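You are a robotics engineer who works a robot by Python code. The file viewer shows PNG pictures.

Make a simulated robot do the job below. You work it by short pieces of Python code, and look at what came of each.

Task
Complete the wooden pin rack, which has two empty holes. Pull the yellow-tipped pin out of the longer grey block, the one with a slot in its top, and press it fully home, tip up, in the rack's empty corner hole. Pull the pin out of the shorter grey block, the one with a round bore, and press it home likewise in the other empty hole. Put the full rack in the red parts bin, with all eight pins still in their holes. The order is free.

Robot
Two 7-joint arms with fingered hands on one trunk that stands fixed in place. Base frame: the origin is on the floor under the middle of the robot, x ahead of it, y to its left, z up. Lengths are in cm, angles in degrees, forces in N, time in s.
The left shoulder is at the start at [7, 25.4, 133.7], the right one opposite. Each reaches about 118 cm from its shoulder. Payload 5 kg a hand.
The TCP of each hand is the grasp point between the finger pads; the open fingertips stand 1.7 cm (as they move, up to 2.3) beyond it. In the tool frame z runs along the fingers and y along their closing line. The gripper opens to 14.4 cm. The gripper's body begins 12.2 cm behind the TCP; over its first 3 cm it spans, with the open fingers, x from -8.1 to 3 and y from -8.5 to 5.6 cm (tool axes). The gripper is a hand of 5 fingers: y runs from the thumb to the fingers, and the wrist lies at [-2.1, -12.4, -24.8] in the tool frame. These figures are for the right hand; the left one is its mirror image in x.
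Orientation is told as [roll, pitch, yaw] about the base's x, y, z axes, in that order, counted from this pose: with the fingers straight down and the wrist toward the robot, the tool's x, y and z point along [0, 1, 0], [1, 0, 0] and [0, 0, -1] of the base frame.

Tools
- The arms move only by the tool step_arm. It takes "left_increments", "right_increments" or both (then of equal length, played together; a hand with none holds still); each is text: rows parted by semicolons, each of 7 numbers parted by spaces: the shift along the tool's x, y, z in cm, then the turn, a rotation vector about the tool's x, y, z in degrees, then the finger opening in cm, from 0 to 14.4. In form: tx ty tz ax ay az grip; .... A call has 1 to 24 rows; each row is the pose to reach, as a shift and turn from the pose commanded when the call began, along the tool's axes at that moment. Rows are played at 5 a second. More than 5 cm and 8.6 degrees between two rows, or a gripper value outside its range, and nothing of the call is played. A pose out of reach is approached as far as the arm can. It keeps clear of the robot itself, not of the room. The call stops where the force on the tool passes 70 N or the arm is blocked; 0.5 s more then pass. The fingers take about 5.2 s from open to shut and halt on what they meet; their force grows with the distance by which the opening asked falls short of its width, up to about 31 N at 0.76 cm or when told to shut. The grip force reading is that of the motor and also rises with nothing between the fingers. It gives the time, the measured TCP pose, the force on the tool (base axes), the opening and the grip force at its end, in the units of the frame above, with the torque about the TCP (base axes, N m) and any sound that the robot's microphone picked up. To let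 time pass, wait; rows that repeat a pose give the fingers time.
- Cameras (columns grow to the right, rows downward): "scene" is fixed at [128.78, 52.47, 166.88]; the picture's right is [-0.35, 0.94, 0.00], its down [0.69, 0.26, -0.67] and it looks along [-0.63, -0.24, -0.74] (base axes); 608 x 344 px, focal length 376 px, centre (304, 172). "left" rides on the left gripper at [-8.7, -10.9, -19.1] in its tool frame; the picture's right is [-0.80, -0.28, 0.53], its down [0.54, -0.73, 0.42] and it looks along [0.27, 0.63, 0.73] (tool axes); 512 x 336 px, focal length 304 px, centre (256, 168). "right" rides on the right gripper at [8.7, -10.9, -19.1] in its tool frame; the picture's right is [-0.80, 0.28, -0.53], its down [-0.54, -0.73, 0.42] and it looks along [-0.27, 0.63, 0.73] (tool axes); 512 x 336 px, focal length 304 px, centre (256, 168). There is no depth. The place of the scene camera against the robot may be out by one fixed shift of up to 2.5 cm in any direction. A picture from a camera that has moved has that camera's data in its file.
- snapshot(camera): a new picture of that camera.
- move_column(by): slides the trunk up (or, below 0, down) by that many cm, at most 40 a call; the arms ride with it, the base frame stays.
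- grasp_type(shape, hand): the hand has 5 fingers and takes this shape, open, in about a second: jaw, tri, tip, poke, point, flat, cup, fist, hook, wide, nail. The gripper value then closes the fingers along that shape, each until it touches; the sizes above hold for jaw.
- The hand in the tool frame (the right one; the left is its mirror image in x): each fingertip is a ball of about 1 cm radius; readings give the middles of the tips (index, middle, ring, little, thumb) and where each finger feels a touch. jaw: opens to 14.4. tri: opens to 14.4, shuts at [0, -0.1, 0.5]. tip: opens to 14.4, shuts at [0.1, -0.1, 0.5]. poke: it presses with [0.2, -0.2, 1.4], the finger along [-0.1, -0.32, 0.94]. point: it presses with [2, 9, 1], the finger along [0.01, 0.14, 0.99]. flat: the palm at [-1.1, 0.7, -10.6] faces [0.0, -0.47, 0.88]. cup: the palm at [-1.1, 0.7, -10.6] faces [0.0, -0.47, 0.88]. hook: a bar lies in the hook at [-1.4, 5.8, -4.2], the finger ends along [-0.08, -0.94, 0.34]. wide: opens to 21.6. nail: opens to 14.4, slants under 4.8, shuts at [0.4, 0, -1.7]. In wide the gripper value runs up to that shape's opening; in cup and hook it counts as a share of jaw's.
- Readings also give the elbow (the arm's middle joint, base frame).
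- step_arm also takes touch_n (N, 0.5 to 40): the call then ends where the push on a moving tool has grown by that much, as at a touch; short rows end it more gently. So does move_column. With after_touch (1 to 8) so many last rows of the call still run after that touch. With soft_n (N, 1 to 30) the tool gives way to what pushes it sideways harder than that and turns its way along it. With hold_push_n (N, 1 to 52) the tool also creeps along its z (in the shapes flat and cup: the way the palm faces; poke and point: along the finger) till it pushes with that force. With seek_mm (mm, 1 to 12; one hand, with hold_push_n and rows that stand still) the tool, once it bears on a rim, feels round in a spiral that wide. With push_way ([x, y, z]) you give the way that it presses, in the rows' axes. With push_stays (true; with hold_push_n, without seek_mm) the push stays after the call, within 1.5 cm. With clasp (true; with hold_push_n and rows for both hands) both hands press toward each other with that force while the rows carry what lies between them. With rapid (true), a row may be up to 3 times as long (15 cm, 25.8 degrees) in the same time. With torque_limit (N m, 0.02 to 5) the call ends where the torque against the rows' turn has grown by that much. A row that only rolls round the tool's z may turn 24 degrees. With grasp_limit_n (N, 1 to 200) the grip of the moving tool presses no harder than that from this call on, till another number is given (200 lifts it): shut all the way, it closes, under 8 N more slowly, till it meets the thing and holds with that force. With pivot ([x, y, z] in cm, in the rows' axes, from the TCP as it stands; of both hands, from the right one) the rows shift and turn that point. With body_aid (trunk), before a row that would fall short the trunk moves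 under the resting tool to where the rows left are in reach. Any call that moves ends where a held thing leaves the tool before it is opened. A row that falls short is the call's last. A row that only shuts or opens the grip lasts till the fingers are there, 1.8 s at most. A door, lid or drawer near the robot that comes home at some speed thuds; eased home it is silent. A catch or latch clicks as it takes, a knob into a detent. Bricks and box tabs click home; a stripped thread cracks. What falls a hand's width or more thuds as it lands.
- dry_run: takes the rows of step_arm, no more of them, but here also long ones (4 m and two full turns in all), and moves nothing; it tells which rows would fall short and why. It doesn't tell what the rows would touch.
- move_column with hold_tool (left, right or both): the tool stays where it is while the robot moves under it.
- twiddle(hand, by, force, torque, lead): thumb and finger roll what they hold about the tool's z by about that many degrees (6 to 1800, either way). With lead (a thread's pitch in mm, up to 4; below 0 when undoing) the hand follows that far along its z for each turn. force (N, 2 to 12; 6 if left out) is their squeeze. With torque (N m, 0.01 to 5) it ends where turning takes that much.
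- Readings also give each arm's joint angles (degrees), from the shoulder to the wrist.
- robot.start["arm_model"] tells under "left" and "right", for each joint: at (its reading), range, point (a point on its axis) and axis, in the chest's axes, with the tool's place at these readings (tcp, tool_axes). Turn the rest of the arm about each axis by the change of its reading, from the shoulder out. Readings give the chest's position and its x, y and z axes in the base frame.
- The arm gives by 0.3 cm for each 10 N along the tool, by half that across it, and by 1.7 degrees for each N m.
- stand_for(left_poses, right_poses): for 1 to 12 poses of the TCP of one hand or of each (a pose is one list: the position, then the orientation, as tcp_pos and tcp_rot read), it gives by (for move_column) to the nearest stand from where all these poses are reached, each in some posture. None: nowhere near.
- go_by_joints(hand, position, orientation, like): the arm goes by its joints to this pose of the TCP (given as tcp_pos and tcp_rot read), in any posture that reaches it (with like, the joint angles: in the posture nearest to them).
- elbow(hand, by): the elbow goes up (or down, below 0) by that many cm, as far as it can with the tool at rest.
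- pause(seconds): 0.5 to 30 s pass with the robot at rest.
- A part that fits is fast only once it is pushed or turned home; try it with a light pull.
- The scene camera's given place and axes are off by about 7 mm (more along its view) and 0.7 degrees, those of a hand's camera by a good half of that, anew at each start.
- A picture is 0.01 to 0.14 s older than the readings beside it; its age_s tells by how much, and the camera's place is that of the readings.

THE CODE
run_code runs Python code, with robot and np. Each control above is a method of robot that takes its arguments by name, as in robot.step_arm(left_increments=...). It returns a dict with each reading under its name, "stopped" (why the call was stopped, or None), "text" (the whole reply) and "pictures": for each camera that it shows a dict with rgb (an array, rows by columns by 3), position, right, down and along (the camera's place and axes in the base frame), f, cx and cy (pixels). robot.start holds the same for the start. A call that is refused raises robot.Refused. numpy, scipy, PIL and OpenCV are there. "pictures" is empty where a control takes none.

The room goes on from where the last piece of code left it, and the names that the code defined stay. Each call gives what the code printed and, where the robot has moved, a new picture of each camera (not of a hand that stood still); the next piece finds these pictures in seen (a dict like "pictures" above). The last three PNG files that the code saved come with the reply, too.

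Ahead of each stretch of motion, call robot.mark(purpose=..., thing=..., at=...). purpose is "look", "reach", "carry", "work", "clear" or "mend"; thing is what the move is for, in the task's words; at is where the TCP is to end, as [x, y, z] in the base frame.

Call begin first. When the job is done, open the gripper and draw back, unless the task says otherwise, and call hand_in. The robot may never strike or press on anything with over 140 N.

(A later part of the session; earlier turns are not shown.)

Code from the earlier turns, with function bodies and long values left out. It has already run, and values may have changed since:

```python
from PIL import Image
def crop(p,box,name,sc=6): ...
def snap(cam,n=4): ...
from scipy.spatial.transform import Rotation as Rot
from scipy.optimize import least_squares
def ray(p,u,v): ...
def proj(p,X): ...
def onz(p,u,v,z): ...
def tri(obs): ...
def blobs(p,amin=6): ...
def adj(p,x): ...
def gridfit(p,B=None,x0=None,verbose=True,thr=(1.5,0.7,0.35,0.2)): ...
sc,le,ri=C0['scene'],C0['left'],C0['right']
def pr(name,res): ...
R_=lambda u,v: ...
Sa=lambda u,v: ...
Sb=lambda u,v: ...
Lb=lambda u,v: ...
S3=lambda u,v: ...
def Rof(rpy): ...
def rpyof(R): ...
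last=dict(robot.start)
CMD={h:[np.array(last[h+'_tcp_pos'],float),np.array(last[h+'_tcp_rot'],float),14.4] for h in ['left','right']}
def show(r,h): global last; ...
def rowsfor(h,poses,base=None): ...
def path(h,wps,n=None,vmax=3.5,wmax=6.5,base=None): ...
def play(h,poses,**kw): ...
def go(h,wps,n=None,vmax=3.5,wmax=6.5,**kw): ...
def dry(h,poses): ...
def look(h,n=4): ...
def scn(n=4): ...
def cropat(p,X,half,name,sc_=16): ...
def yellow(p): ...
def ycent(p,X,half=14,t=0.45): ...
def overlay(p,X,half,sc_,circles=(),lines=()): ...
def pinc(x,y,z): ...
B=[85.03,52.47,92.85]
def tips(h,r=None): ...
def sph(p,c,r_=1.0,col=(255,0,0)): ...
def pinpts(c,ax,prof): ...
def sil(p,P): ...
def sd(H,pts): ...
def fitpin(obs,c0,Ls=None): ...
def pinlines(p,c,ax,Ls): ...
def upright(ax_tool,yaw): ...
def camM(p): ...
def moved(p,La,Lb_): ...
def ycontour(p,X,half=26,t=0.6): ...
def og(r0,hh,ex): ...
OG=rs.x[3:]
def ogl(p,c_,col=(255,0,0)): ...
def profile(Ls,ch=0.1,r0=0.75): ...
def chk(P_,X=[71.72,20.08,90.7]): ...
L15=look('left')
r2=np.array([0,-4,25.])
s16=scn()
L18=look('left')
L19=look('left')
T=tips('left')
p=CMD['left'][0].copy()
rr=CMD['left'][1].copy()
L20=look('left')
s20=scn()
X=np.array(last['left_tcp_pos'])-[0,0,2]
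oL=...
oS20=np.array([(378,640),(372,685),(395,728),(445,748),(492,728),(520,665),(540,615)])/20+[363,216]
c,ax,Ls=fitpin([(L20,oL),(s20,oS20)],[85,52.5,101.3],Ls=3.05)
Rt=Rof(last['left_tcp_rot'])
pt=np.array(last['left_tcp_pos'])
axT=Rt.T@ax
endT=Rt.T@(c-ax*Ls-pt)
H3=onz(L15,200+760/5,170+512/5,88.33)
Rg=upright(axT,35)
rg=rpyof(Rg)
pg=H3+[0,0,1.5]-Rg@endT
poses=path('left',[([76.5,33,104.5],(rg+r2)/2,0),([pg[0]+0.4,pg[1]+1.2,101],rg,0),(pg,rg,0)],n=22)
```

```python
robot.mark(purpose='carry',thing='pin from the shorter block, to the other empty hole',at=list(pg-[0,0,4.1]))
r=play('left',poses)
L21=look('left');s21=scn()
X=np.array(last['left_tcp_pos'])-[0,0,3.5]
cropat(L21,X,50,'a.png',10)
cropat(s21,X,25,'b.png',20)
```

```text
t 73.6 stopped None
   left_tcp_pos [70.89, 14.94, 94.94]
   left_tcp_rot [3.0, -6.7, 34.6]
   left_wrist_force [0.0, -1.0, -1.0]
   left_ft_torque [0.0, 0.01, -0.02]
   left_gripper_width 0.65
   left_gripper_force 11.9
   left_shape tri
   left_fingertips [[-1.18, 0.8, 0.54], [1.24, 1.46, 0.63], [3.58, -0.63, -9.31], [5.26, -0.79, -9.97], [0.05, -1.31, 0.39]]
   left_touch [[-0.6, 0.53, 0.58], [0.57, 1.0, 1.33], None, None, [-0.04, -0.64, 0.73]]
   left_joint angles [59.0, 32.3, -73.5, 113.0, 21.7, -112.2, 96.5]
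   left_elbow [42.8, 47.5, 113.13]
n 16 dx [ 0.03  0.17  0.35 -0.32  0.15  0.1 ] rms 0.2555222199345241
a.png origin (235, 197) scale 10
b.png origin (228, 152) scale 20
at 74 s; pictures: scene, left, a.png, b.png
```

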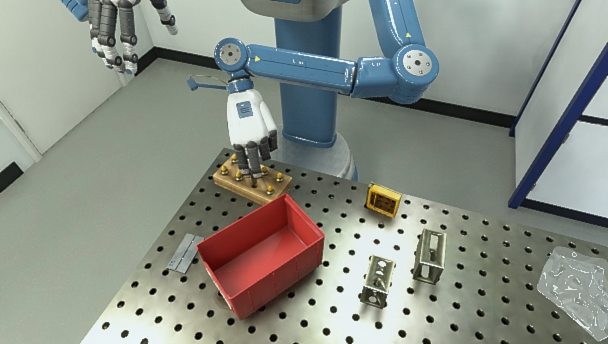

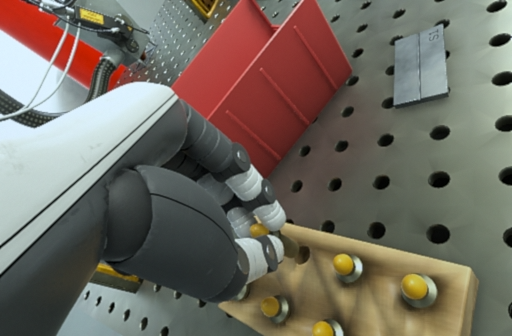

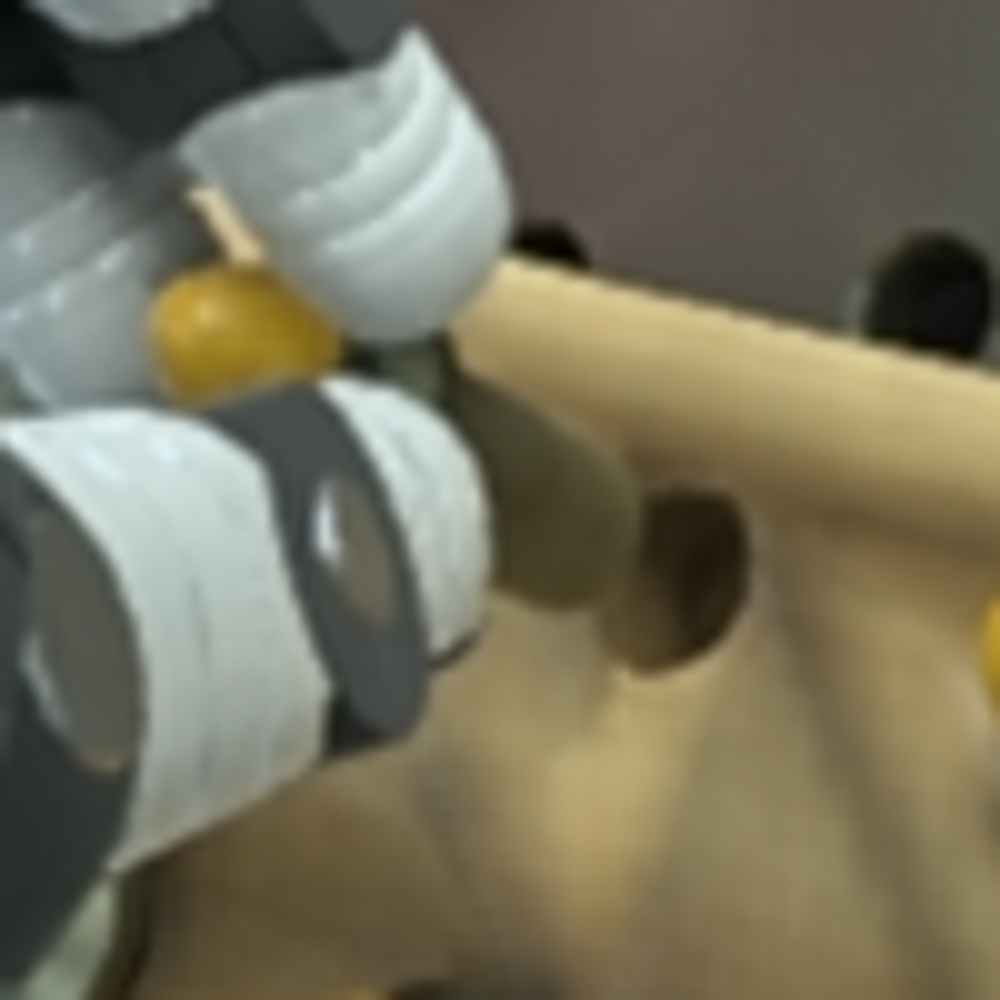

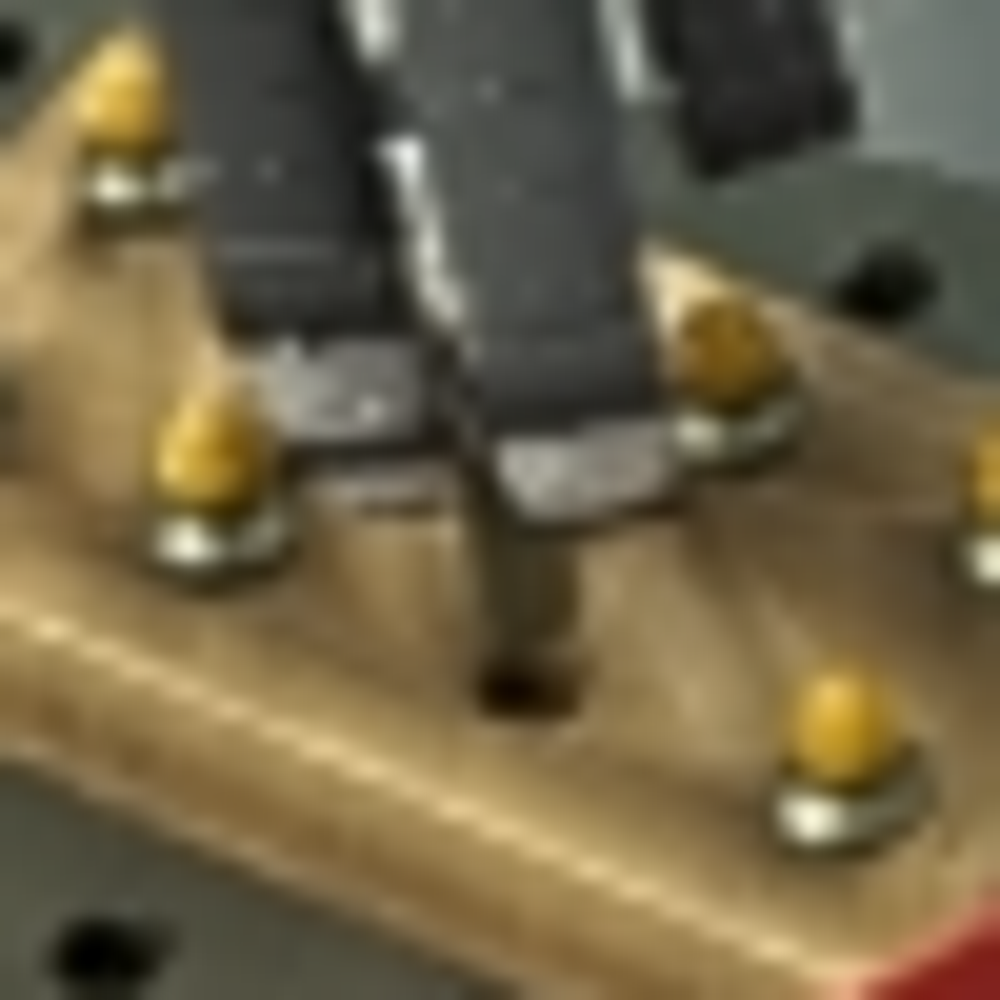

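```python
oL=np.array([(475,374),(540,411),(605,448),(641,510),(618,577),(565,609),(505,593),(151,328),(170,288),(165,380),(225,266)])/10+[235,197]
oS21=np.array([(470,540),(478,615),(578,555),(583,615)])/20+[228,152]
c,ax,Ls=fitpin([(L21,oL),(s21,oS21)],[71.2,15.1,93],Ls=3.05);print(c-ax*Ls)
c,ax,Ls=fitpin([(L21,oL),(s21,oS21),(moved(s20,L20,L21),oS20)],[71.2,15.1,93],Ls=3.05)
e=c-ax*Ls;H3=onz(L21,235+67.5,197+58.1,88.33);print('end',e,'hole',H3)
```

```text
collar [71.08 15.31 93.  ] tilt x,y [-0.36  1.51] Ls 2.5 res [-0.14 -0.08 -0.02  0.08 -0.04 -0.15  0.11  0.1   0.09 -0.22 -0.13 -0.1   0.14 -0.34  0.08  0.  ]
[71.1  15.23 89.95]
collar [71.07 15.29 93.04] tilt x,y [-0.38  1.06] Ls 2.5 res [-0.1  -0.01  0.07  0.26  0.1  -0.13  0.01  0.16  0.12 -0.19 -0.14 -0.12  0.19 -0.33  0.16 -0.54 -0.6  -0.19  0.02  0.03 -0.15 -0.3   0.  ]
end [71.09 15.23 89.99] hole [71.12 15.15 88.33]
at 74 s; pictures: none, as the robot has not moved
```

```python
pt=np.array(last['left_tcp_pos'])
dR=Rot.from_rotvec([1.0,0.3,0],degrees=True).as_matrix()
dp=(e+dR@(pt-e)+[0.04,-0.08,0])-pt
p1=CMD['left'][0]+dp;r1=rpyof(dR@Rof(CMD['left'][1]))
robot.mark(purpose='work',thing='pin from the shorter block, pressed home in the other empty hole',at=list(p1-[0,0,4.3]))
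r=play('left',[(p1-[0,0,z],r1,0) for z in [0.2,0.55,0.9,1.2,1.45,1.65,1.85,2.1,2.4,2.8,3.2,3.6]],touch_n=4)
if not r['stopped']:
    p=CMD['left'][0].copy()
    r=play('left',[(p-[0,0,z],r1,0) for z in np.linspace(0.2,2.4,18)],touch_n=20,grasp_limit_n=15)
print(tips('left'))
L22=look('left')
cropat(L22,[71.1,15.1,89],50,'a.png',10)
chk(L22,[71.12,15.15,90.7])
```

```text
t 76.5 stopped None
   left_tcp_pos [70.97, 14.68, 91.2]
   left_tcp_rot [3.7, -7.2, 34.6]
   left_wrist_force [1.0, 0.2, -1.9]
   left_ft_torque [0.0, -0.01, -0.03]
   left_gripper_width 0.54
   left_gripper_force 11.7
   left_shape tri
   left_fingertips [[-1.18, 0.8, 0.54], [1.32, 1.34, 0.62], [3.58, -0.63, -9.31], [5.26, -0.79, -9.97], [0.03, -1.42, 0.45]]
   left_touch [[-0.61, 0.58, 0.63], [0.72, 1.0, 1.42], None, None, [-0.05, -0.7, 0.67]]
   left_joint angles [56.9, 31.5, -75.1, 110.7, 18.9, -110.3, 97.0]
   left_elbow [42.46, 47.09, 111.87]
t 80.0 stopped stopped in row 15 (left hand): the force on the tool changed by as much as was asked; the commanded pose now lies on the row's line, as far along as the tool got
   left_tcp_pos [71.11, 14.55, 90.59]
   left_tcp_rot [3.6, -7.6, 34.6]
   left_wrist_force [0.0, -0.4, 1.9]
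   left_ft_torque [0.01, 0.01, 0.01]
   left_gripper_width 0.4
   left_gripper_force 14.8
   left_shape tri
   left_fingertips [[-1.23, 0.79, 0.48], [1.34, 1.56, 0.64], [3.58, -0.63, -9.31], [5.26, -0.79, -9.97], [0.01, -1.22, 0.25]]
   left_touch [[-0.65, 0.61, 0.6], [0.81, 1.04, 1.25], None, None, [0.03, -0.45, 0.65]]
   left_joint angles [56.7, 31.4, -75.9, 110.3, 18.3, -109.6, 97.7]
   left_elbow [42.44, 47.13, 111.58]
[[ 72.5   14.05  90.14]
 [ 71.66  16.6   90.25]
 [ 67.86  15.94  99.94]
 [ 66.72  17.14 100.68]
 [ 70.13  13.9   90.18]]
n 16 dx [ 0.01 -0.01  0.34 -0.16 -0.05 -0.1 ] rms 0.2983463478482314
a.png origin (218, 189) scale 10
ref [-0.4  -0.25] pin [ 3.51 -2.62]
at 80 s; pictures: scene, left, a.png
```

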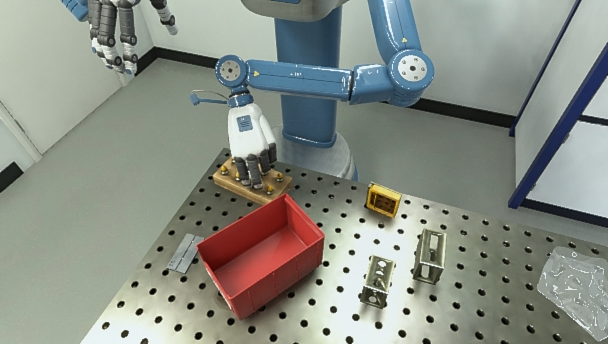

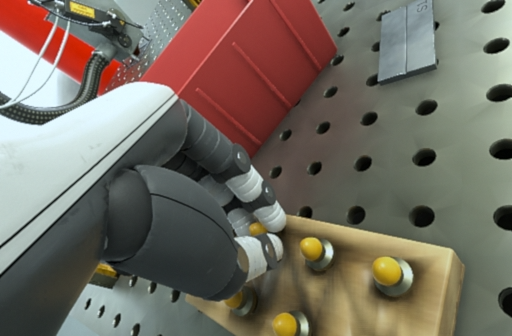

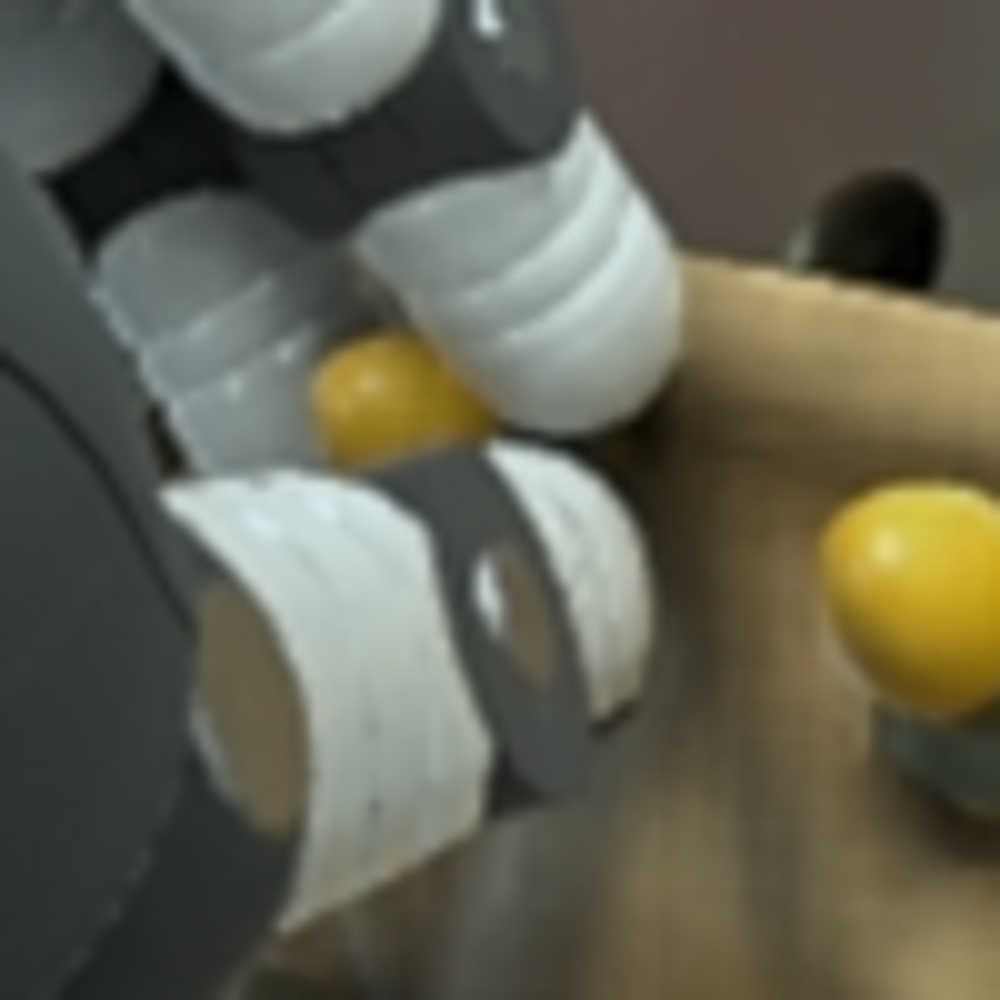

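```python
robot.mark(purpose='work',thing='pin in the other hole, light pull',at=[71.1,14.6,90.9])
for dz in [0.15,0.09,0.09,0.09,0.09]:
    p=CMD['left'][0]+[0,0,dz];rr=CMD['left'][1].copy()
    r=robot.step_arm(left_increments=rowsfor('left',[(p,rr,0)]*3));CMD['left'][0]=p;last.update(r)
    print(r['left_tcp_pos'],r['left_mean force'],r['left_wrist_force'],r['stopped'],[ (k,r[k]) for k in r if 'sound' in k or 'heard' in k])
    Lx=look('left');chk(Lx,[71.12,15.15,90.7])
    if r['left_mean force'][2]<-1.8 or r['left_tcp_pos'][2]>90.88: break
show(r,'left')
```

```text
[70.97, 14.75, 90.61] [0.26, -0.35, 0.71] [0.1, -0.3, 0.9] None []
n 16 dx [ 0.09  0.07  0.35 -0.06 -0.02 -0.09] rms 0.3693418621191072
ref [-0.61 -0.54] pin [ 1.72 -2.17]
[70.97, 14.74, 90.66] [-0.21, 0.24, -0.65] [0.8, 0.2, -0.7] None []
n 13 dx [ 0.05  0.07  0.39 -0.12 -0.07 -0.03] rms 0.3214995004390934
ref [-0.79 -0.17] pin [ 1.61 -1.64]
[71.01, 14.79, 90.87] [0.13, 0.3, -1.1] [0.1, -0.7, -0.7] None []
n 15 dx [ 0.07  0.21  0.3  -0.12  0.2  -0.03] rms 0.3388506912236649
ref [-0.67 -0.33] pin [ 1.01 -2.7 ]
[70.94, 14.76, 90.75] [-0.29, -0.23, -1.12] [-0.2, -0.5, -1.4] None []
n 14 dx [ 0.02  0.16  0.16 -0.2   0.05 -0.03] rms 0.36242764614411377
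ref [-0.31 -0.04] pin [-0.5  -2.94]
[70.95, 14.75, 90.8] [-0.35, -0.2, -0.7] [-0.2, -0.2, -1.3] None []
n 14 dx [ 0.02  0.17  0.17 -0.21  0.05 -0.04] rms 0.34111548951725007
ref [-0.42  0.01] pin [-0.81 -3.44]
t 83.4 stopped None
   left_tcp_pos [70.95, 14.75, 90.8]
   left_tcp_rot [3.9, -7.1, 34.5]
   left_wrist_force [-0.2, -0.2, -1.3]
   left_mean force [-0.35, -0.2, -0.7]
   left_ft_torque [0.03, 0.01, -0.03]
   left_gripper_width 0.37
   left_gripper_force 15.4
   left_shape tri
   left_fingertips [[-1.23, 0.79, 0.48], [1.34, 1.56, 0.64], [3.58, -0.63, -9.31], [5.26, -0.79, -9.97], [0.01, -1.22, 0.25]]
   left_touch [[-0.63, 0.59, 0.58], [0.65, 1.06, 1.21], None, None, [0.01, -0.48, 0.6]]
   left_joint angles [56.9, 31.6, -75.4, 110.5, 19.0, -109.8, 97.3]
   left_elbow [42.6, 46.94, 111.82]
at 83 s; pictures: scene, left
```

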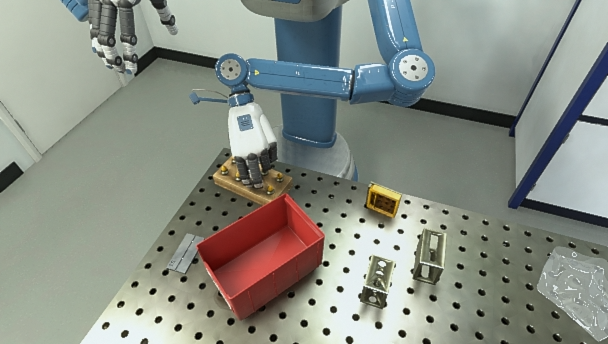

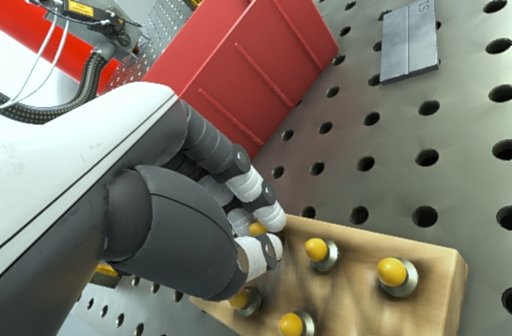

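```python
robot.mark(purpose='work',thing='pin from the shorter block, pressed home in the other empty hole',at=[71.0,14.7,90.5])
p=CMD['left'][0].copy();rr=CMD['left'][1].copy()
r=play('left',[(p-[0,0,z],rr,0) for z in np.linspace(0.2,2.6,14)],touch_n=24)
robot.mark(purpose='clear',thing='pin in the other hole',at=[71.0,14.8,94.8])
p=CMD['left'][0].copy();rr=CMD['left'][1].copy()
r=play('left',[(p,rr,2.2),(p+[0,0.1,0.2],rr,2.2),(p+[0,0.2,0.6],rr,2.2),(p+[0,0.2,1.5],rr,2.2),(p+[0,0.2,2.8],rr,2.2),(p+[0,0.2,4.2],rr,2.2)])
L23=look('left');s23=scn()
crop(L23,(200,170,512,336),'a.png',5)
for y0,y1 in [(-54,12.3),(126,12.3)]:
    print('RIGHT',y0,y1)
    dry('right',[([68.3,13,100],[0,0,y0],10),([68.3,13,90.7],[0,0,y0],10),([68.3,13,106],[0,0,y0],10),([80,20,106],[0,0,(y0+y1)/2],10),([91,27,106],[0,0,y1],10),([91,27,91],[0,0,y1],10)])
for y0,y1 in [(-54,12.3),(36,-77.7),(36,102.3)]:
    print('LEFT',y0,y1)
    dry('left',[([68.3,13,97],[0,0,y0],10),([68.3,13,90.7],[0,0,y0],10),([68.3,13,106],[0,0,y0],10),([80,20,106],[0,0,(y0+y1)/2],10),([91,27,106],[0,0,y1],10),([91,27,91],[0,0,y1],10)])
```

```text
t 85.9 stopped stopped in row 10 (left hand): the force on the tool changed by as much as was asked; the commanded pose now lies on the row's line, as far along as the tool got
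   left_tcp_pos [71.05, 14.7, 90.71]
   left_tcp_rot [3.9, -7.1, 34.5]
   left_wrist_force [0.6, -1.0, 2.4]
   left_ft_torque [0.03, -0.02, 0.03]
   left_gripper_width 0.47
   left_gripper_force 15.1
   left_shape tri
   left_fingertips [[-1.28, 0.65, 0.48], [1.34, 1.56, 0.64], [3.58, -0.63, -9.31], [5.26, -0.79, -9.97], [0.01, -1.22, 0.25]]
   left_touch [[-0.71, 0.51, 0.67], [0.82, 1.11, 1.39], None, None, [0.07, -0.48, 0.57]]
   left_joint angles [56.3, 31.3, -75.1, 110.1, 18.4, -109.7, 97.0]
   left_elbow [42.34, 47.16, 111.42]
t 88.4 stopped None
   left_tcp_pos [70.94, 14.8, 94.56]
   left_tcp_rot [3.9, -7.1, 34.5]
   left_wrist_force [0.8, -0.4, -1.6]
   left_ft_torque [0.05, -0.05, 0.01]
   left_gripper_width 2.18
   left_gripper_force 0.1
   left_shape tri
   left_fingertips [[-1.12, 2.1, 0.61], [1.3, 2.09, 0.6], [3.59, -0.97, -7.89], [5.14, -1.22, -8.79], [-0.01, -2.33, 0.51]]
   left_joint angles [58.4, 31.6, -73.1, 112.4, 20.7, -112.8, 95.7]
   left_elbow [43.07, 46.96, 112.77]
n 17 dx [ 0.    0.25  0.36 -0.36  0.11 -0.03] rms 0.27703281876213065
RIGHT -54 12.3
right hand would fall short: row 1, 2, 3, 4, 5, 6 (row 1: the arm would meet the other arm; short by 22.0 cm and 38.0 degrees; another posture of the arm reaches the last pose; with body_aid the robot looks for a place from which the rows are in reach)
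right fingertips at the last pose, as now bent (base frame): [[98.6, 29.4, 90.5], [99.2, 27.0, 90.4], [99.8, 24.8, 91.0], [100.0, 22.6, 93.6], [82.8, 25.1, 90.7]]
RIGHT 126 12.3
every row is in reach
right fingertips at the last pose, as now bent (base frame): [[98.6, 29.4, 90.5], [99.2, 27.0, 90.4], [99.8, 24.8, 91.0], [100.0, 22.6, 93.6], [82.8, 25.1, 90.7]]
LEFT -54 12.3
every row is in reach
left fingertips at the last pose, as now bent (base frame): [[93.2, 26.5, 90.2], [92.7, 28.9, 90.2], [89.1, 30.5, 98.7], [88.6, 32.0, 99.6], [88.6, 26.7, 90.3]]
LEFT 36 -77.7
every row is in reach
left fingertips at the last pose, as now bent (base frame): [[90.2, 24.9, 90.2], [92.6, 25.3, 90.2], [94.2, 28.9, 98.7], [95.7, 29.5, 99.6], [90.4, 29.4, 90.3]]
LEFT 36 102.3
every row is in reach
left fingertips at the last pose, as now bent (base frame): [[91.6, 29.5, 90.2], [89.1, 29.1, 90.2], [87.6, 25.4, 98.7], [86.1, 24.9, 99.6], [91.4, 24.9, 90.3]]
at 88 s; pictures: scene, left, a.png
```

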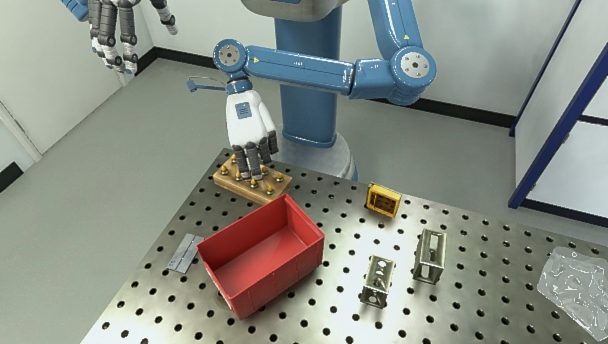

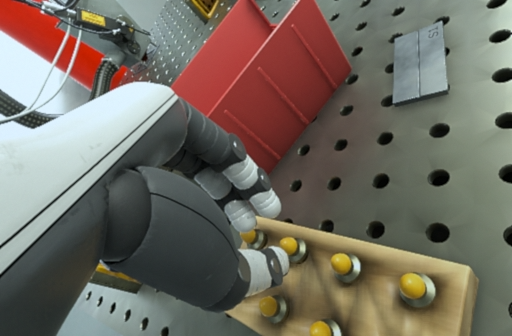

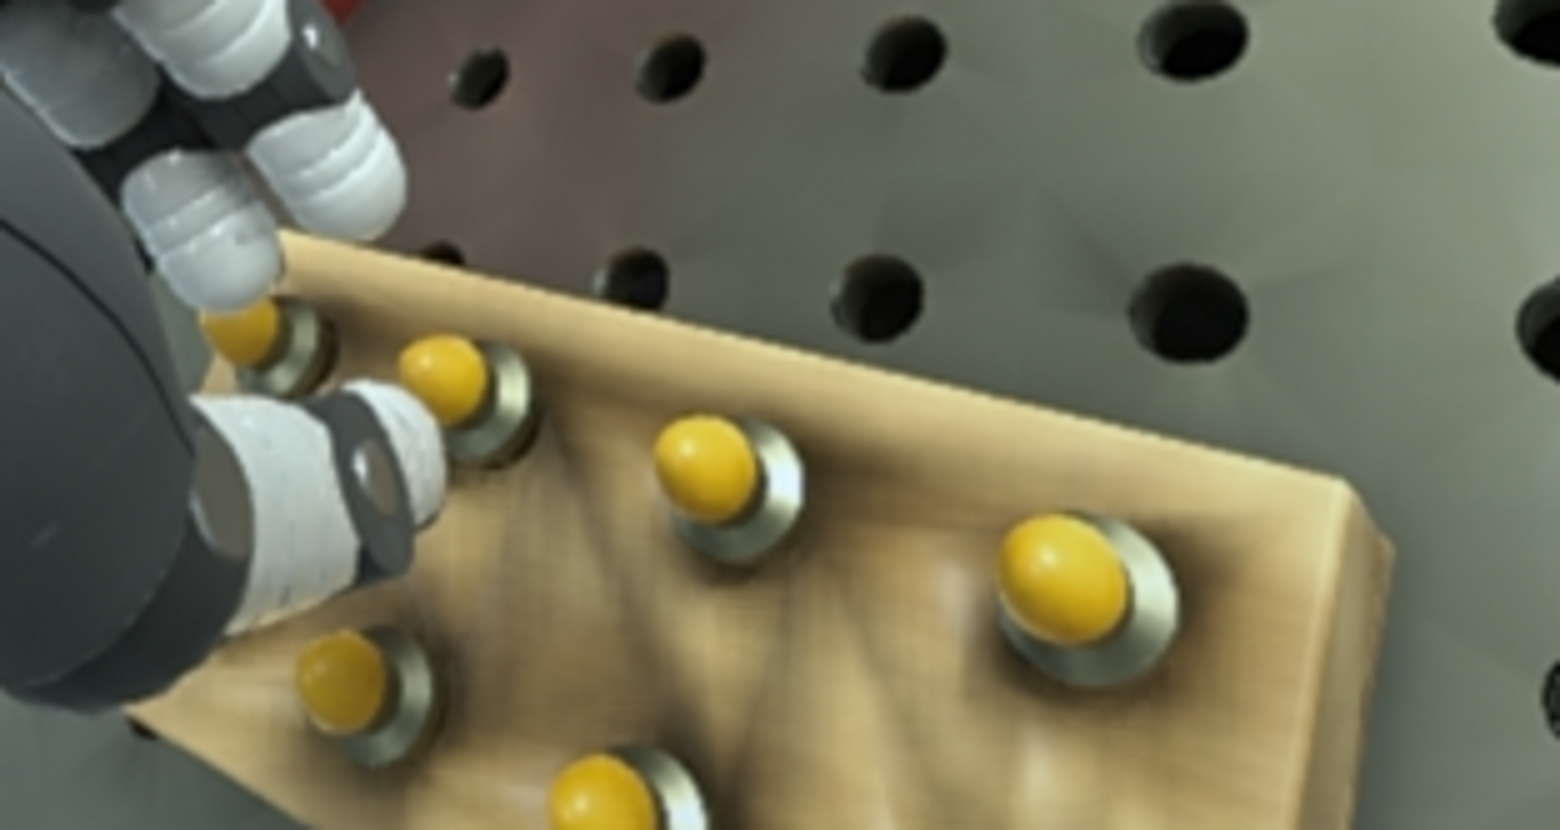

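```python
def binlines(cx,cy,ang,Lh,Wh,zs=(84.8,97.25),col=(0,255,255)):
    u=np.array([np.cos(np.radians(ang)),np.sin(np.radians(ang)),0]);n=np.array([-u[1],u[0],0]);out=[]
    cs=[np.array([cx,cy,0])+a*Lh*u+b*Wh*n for a,b in [(1,1),(1,-1),(-1,-1),(-1,1),(1,1)]]
    for z in zs: out.append(([c_+[0,0,z] for c_ in cs],col))
    for c_ in cs[:4]: out.append(([c_+[0,0,zs[0]],c_+[0,0,zs[-1]]],col))
    return out
BIN=(91.08,27.08,-32.75,11.55,7.2)
BL=binlines(*BIN)
Image.fromarray(np.hstack([overlay(sc,[91,27,92],75,6,(),BL),overlay(le,[91,27,92],75,6,(),BL)])).save('a.png')
Image.fromarray(np.hstack([overlay(ri,[98,22,92],75,6,(),BL),overlay(L18,[85,39,95],75,6,(),BL)])).save('b.png')
a=Image.fromarray(sc['rgb'].astype('uint8')).crop((80,0,190,85)).resize((990,765),Image.BICUBIC)
b=Image.fromarray(ri['rgb'].astype('uint8')).crop((190,81,445,336)).resize((765,765),Image.BICUBIC)
Image.fromarray(np.hstack([np.array(a),np.array(b)])).save('c.png')
```

```text
at 88 s; pictures: a.png, b.png, c.png
```

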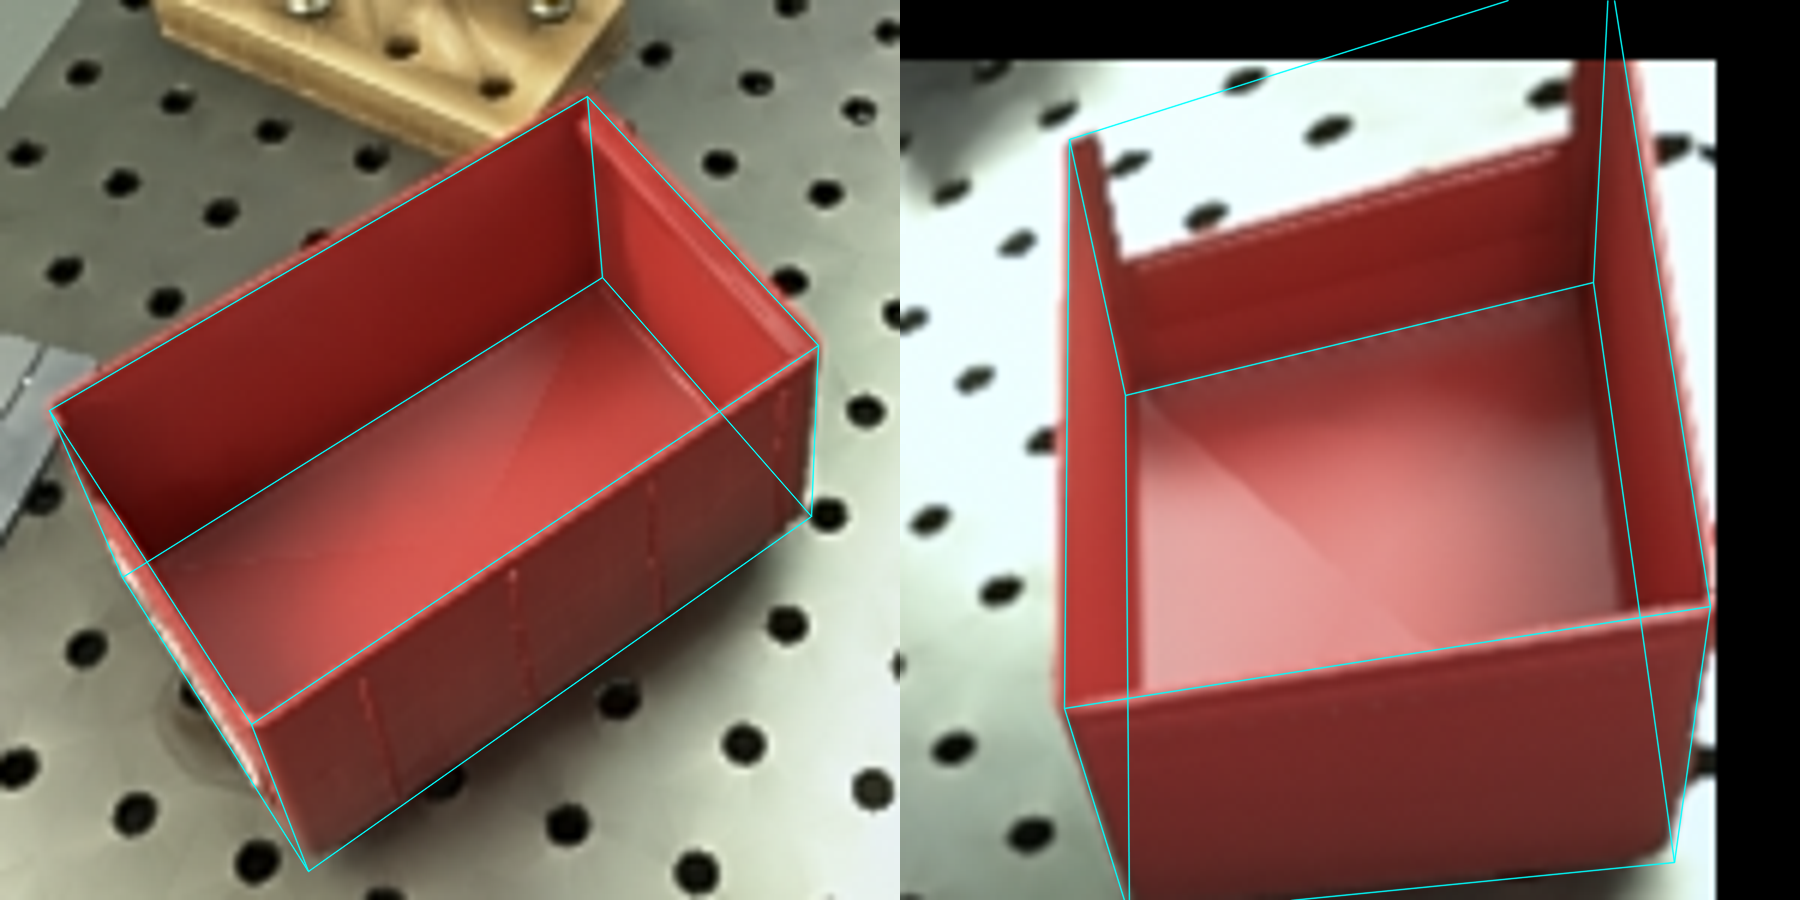

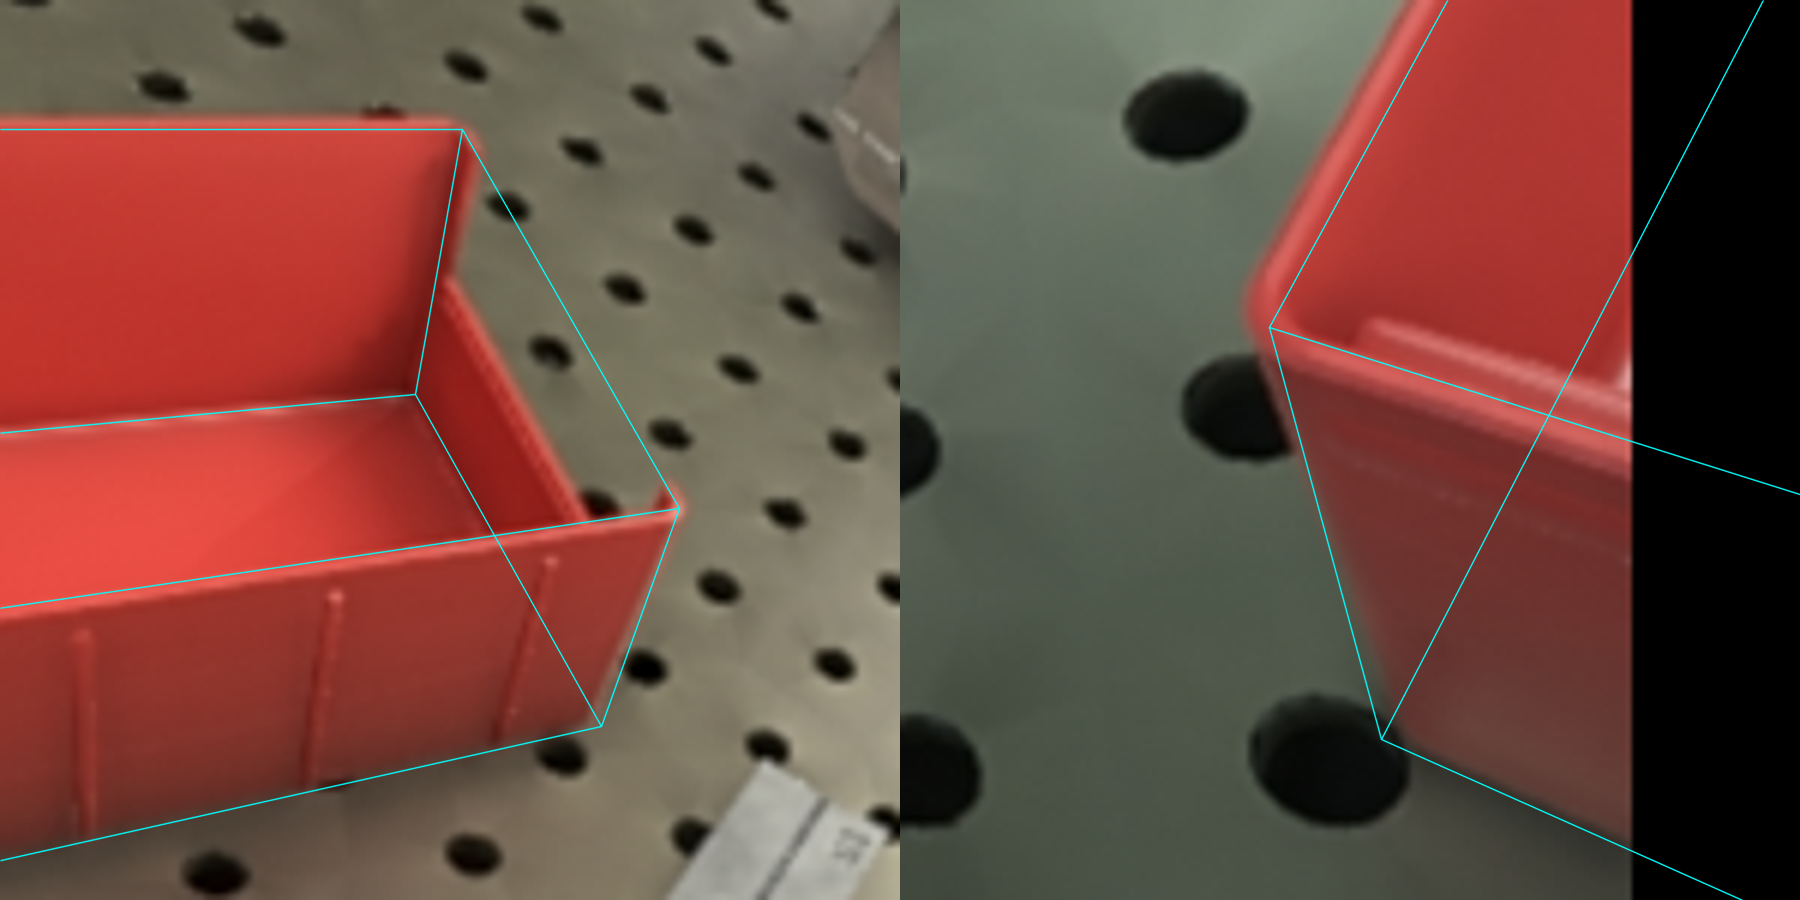

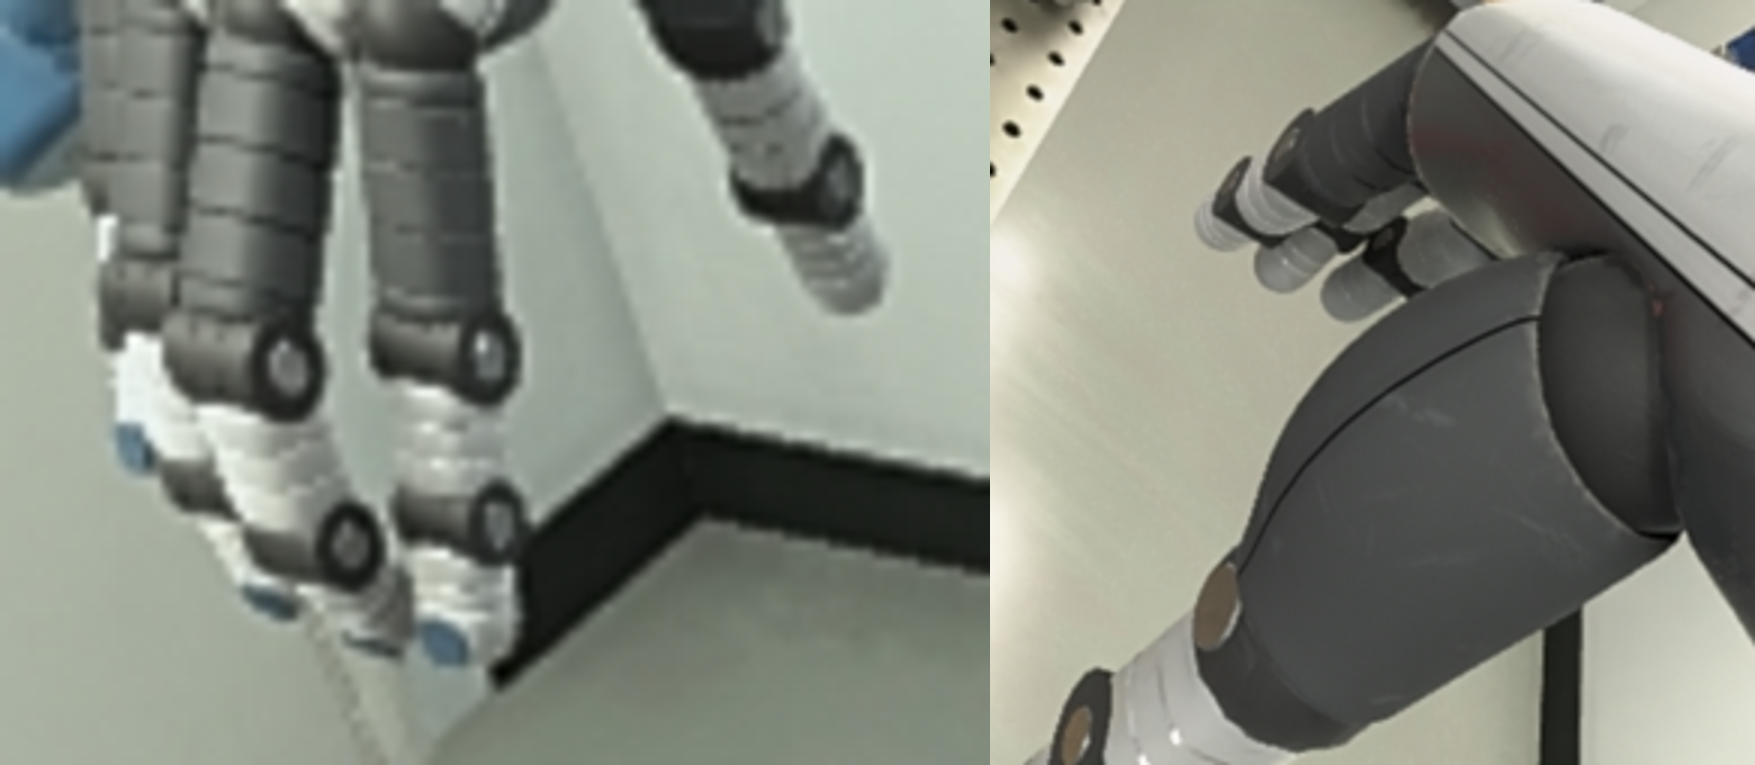

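```python
Sc=lambda u,v:(sc,80+u/9,v/9)
Rc=lambda u,v:(ri,190+(u-990)/3,81+v/3)
Rr=Rof(robot.start['right_tcp_rot']);prr=np.array(robot.start['right_tcp_pos'])
for n,a,b in [('idx PIP',(488,355),(1289,147)),('idx DIP',(499,523),(1236,186)),('idx tip',(470,618),(1221,222)),('th IP',(840,182),(1076,737))]:
    X,res=tri([Sc(*a),Rc(*b)]);print(n,Rr.T@(X-prr),np.abs(res).max())
def onx(p,u,v,x,R,t):
    o,d=ray(p,u,v);o=R.T@(o-t);d=R.T@d;return o+d*(x-o[0])/d[0]
print('th MCP',[onx(*Rc(1217,605),x,Rr,prr) for x in (1,1.5,2,2.5)],[onx(*Sc(768,15),x,Rr,prr) for x in (1,1.5,2,2.5)])
print('mid PIP',onx(*Sc(288,368),-0.4,Rr,prr),'mid DIP',onx(*Sc(350,545),-0.4,Rr,prr),'idx MCP',onx(*Sc(415,25),1.0,Rr,prr))
print('ledge',onz(L18,proj(L18,[85,39,95])[0]//1-75+(1375-900)/6,proj(L18,[85,39,95])[1]//1-75+320/6,96.3))
b0=np.floor(proj(sc,[91,27,92]))-75;b1=np.floor(proj(le,[91,27,92]))-75;b2=np.floor(proj(ri,[98,22,92]))-75;b3=np.floor(proj(L18,[85,39,95]))-75
ub=np.array([np.cos(np.radians(BIN[2])),np.sin(np.radians(BIN[2])),0]);nb=np.array([-ub[1],ub[0],0]);cb=np.array([BIN[0],BIN[1],0])
def bc(X): return np.array([(X-cb)@ub,(X-cb)@nb,X[2]])
for z in (95.5,96,96.5,97): print(z,bc(onz(L18,*(b3+[(1500-900)/6,355/6]),z)),bc(onz(sc,*(b0+[680/6,238/6]),z)))
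for n,(p,b,u,v,z) in dict(fl1=(le,b1,242,420,85.15),fl2=(le,b1,243,680,85.15),fr1=(le,b1,682,310,85.15),fr2=(le,b1,720,600,85.15),ffront=(ri,b2,450,475,85.15),fback=(sc,b0,680,382,85.15),topL=(le,b1,168,400,97.25),topL2=(L18,b3,440,165,97.25),topR=(ri,b2,300,562,97.25),topR2=(sc,b0,300,266,97.25),lip=(ri,b2,510,400,91.3)).items():
    print(n,bc(onz(p,*(b+[u/6,v/6]),z)))
```

```text
idx PIP [ 2.13  6.08 -4.9 ] 0.4027671231814338
idx DIP [ 1.83  7.3  -1.52] 1.1999238174174138
idx tip [0.86 8.07 0.71] 0.4390122673674455
th IP [ 1.3  -7.49 -2.38] 0.05245114936511186
th MCP [array([ 1.  , -5.37, -5.5 ]), array([ 1.5 , -5.73, -6.38]), array([ 2.  , -6.09, -7.25]), array([ 2.5 , -6.46, -8.13])] [array([ 1.  , -6.99, -6.65]), array([ 1.5 , -6.41, -6.95]), array([ 2.  , -5.84, -7.26]), array([ 2.5 , -5.26, -7.56])]
mid PIP [-0.4   8.99 -5.65] mid DIP [-0.4   9.33 -1.65] idx MCP [  1.     3.65 -10.83]
ledge [85.64 38.65 96.3 ]
95.5 [-10.48   6.04  95.5 ] [-11.11  -0.56  95.5 ]
96 [-10.68   5.95  96.  ] [-10.91  -0.27  96.  ]
96.5 [-10.89   5.86  96.5 ] [-10.7    0.02  96.5 ]
97 [-11.1    5.77  97.  ] [-10.5    0.31  97.  ]
fl1 [ 9.78  6.58 85.15]
fl2 [-2.21  6.64 85.15]
fr1 [10.11 -6.77 85.15]
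fr2 [-2.1  -6.74 85.15]
ffront [11.06  3.44 85.15]
fback [-10.96  -0.76  85.15]
topL [ 0.07  7.16 97.25]
topL2 [-9.99  7.31 97.25]
topR [ 1.1  -7.15 97.25]
topR2 [ 1.46 -7.1  97.25]
lip [11.43  1.68 91.3 ]
at 88 s; pictures: none, as the robot has not moved
```

```python
def pinxy(p,X,z=90.1,t=0.6):
    pts=ycontour(p,[X[0],X[1],z+0.3],t=t)
    rs=least_squares(lambda x:sd(sil(p,pinpts([x[0],x[1],z],[0,0,1],og(x[2],*OG[1:]))),pts),[X[0],X[1],.68],loss='soft_l1',f_scale=0.4)
    return rs.x,np.std(rs.fun)
for X in [(69.65,5.2),(70.35,10.17),(71.12,15.15),(66.2,15.9)]: print(pinxy(L23,X))
robot.mark(purpose='reach',thing='the full rack',at=[68.3,13.03,90.9])
poses=path('left',[([70.4,14.4,97.0],[2.5,-4.5,20],6),([68.3,13.03,98.0],[0,-1,-53.7],13)],n=20)
dry('left',poses)
r=play('left',poses)
r=robot.grasp_type(shape='tip',hand='left');show(r,'left')
r=go('left',[([68.3,13.03,94.3],[0,-1,-53.7],10.2)],n=9)
L24=look('left');s24=scn();T=tips('left');print(T)
Image.fromarray(overlay(L24,[68.3,13,91],110,5,(),[sph(L24,T[i]) for i in (0,4)])).save('a.png')
cropat(s24,[68.3,13,97],55,'b.png',9)
```

```text
(array([69.59,  5.26,  0.64]), np.float64(0.43706041340267354))
(array([70.35, 10.16,  0.62]), np.float64(0.3360859905750554))
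(array([71.3 , 15.12,  0.6 ]), np.float64(0.42652463739461544))
(array([66.21, 15.86,  0.57]), np.float64(1.3715649136754087))
every row is in reach
left fingertips at the last pose, as now bent (base frame): [[68.5, 10.7, 97.2], [70.6, 12.1, 97.2], [70.4, 16.2, 105.6], [71.6, 17.3, 106.5], [66.9, 15.0, 97.2]]
t 92.7 stopped None
   left_tcp_pos [68.3, 13.37, 97.85]
   left_tcp_rot [0.4, -1.0, -53.8]
   left_wrist_force [-0.5, -0.6, -0.5]
   left_ft_torque [-0.05, 0.01, 0.0]
   left_gripper_width 13.32
   left_gripper_force 0.0
   left_shape tri
   left_fingertips [[-1.12, 7.56, 0.56], [1.19, 7.5, 0.64], [3.59, -0.97, -7.89], [5.14, -1.22, -8.79], [-0.06, -7.64, 0.54]]
   left_joint angles [65.8, 51.6, -74.1, 112.9, 70.6, -54.6, 6.2]
   left_elbow [36.26, 60.13, 121.39]
t 93.6 stopped None
   left_tcp_pos [68.29, 13.38, 97.86]
   left_tcp_rot [0.3, -1.0, -53.7]
   left_wrist_force [0.1, 0.6, 0.4]
   left_ft_torque [0.04, -0.02, 0.02]
   left_gripper_width 13.56
   left_gripper_force 0.1
   left_shape tip
   left_fingertips [[-0.2, 8.06, 0.38], [1.25, -0.61, -6.3], [3.59, -0.97, -7.89], [5.14, -1.22, -8.79], [0.0, -8.24, 0.23]]
   left_joint angles [65.8, 51.6, -74.1, 112.9, 70.6, -54.6, 6.3]
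   left_elbow [36.26, 60.13, 121.39]
t 95.8 stopped None
   left_tcp_pos [68.1, 13.23, 94.17]
   left_tcp_rot [0.3, -1.0, -53.7]
   left_wrist_force [-0.6, 0.2, -0.2]
   left_ft_torque [0.04, -0.01, 0.01]
   left_gripper_width 10.2
   left_gripper_force 0.0
   left_shape tip
   left_fingertips [[0.0, 6.11, 0.63], [1.16, -0.5, -6.71], [3.49, -1.05, -7.95], [5.14, -1.2, -8.73], [0.03, -6.24, 0.39]]
   left_joint angles [63.0, 51.1, -74.9, 111.6, 68.2, -52.2, 5.7]
   left_elbow [35.86, 59.52, 119.91]
n 8 dx [ 0.   -0.02  0.26  0.16  0.12  0.07] rms 0.02468084581122252
[[ 71.73   8.3   93.65]
 [ 68.64  14.39 100.88]
 [ 70.18  16.23 102.12]
 [ 71.4   17.34 102.9 ]
 [ 64.44  18.27  93.67]]
b.png origin (193, 99) scale 9
at 96 s; pictures: scene, left, a.png, b.png
```

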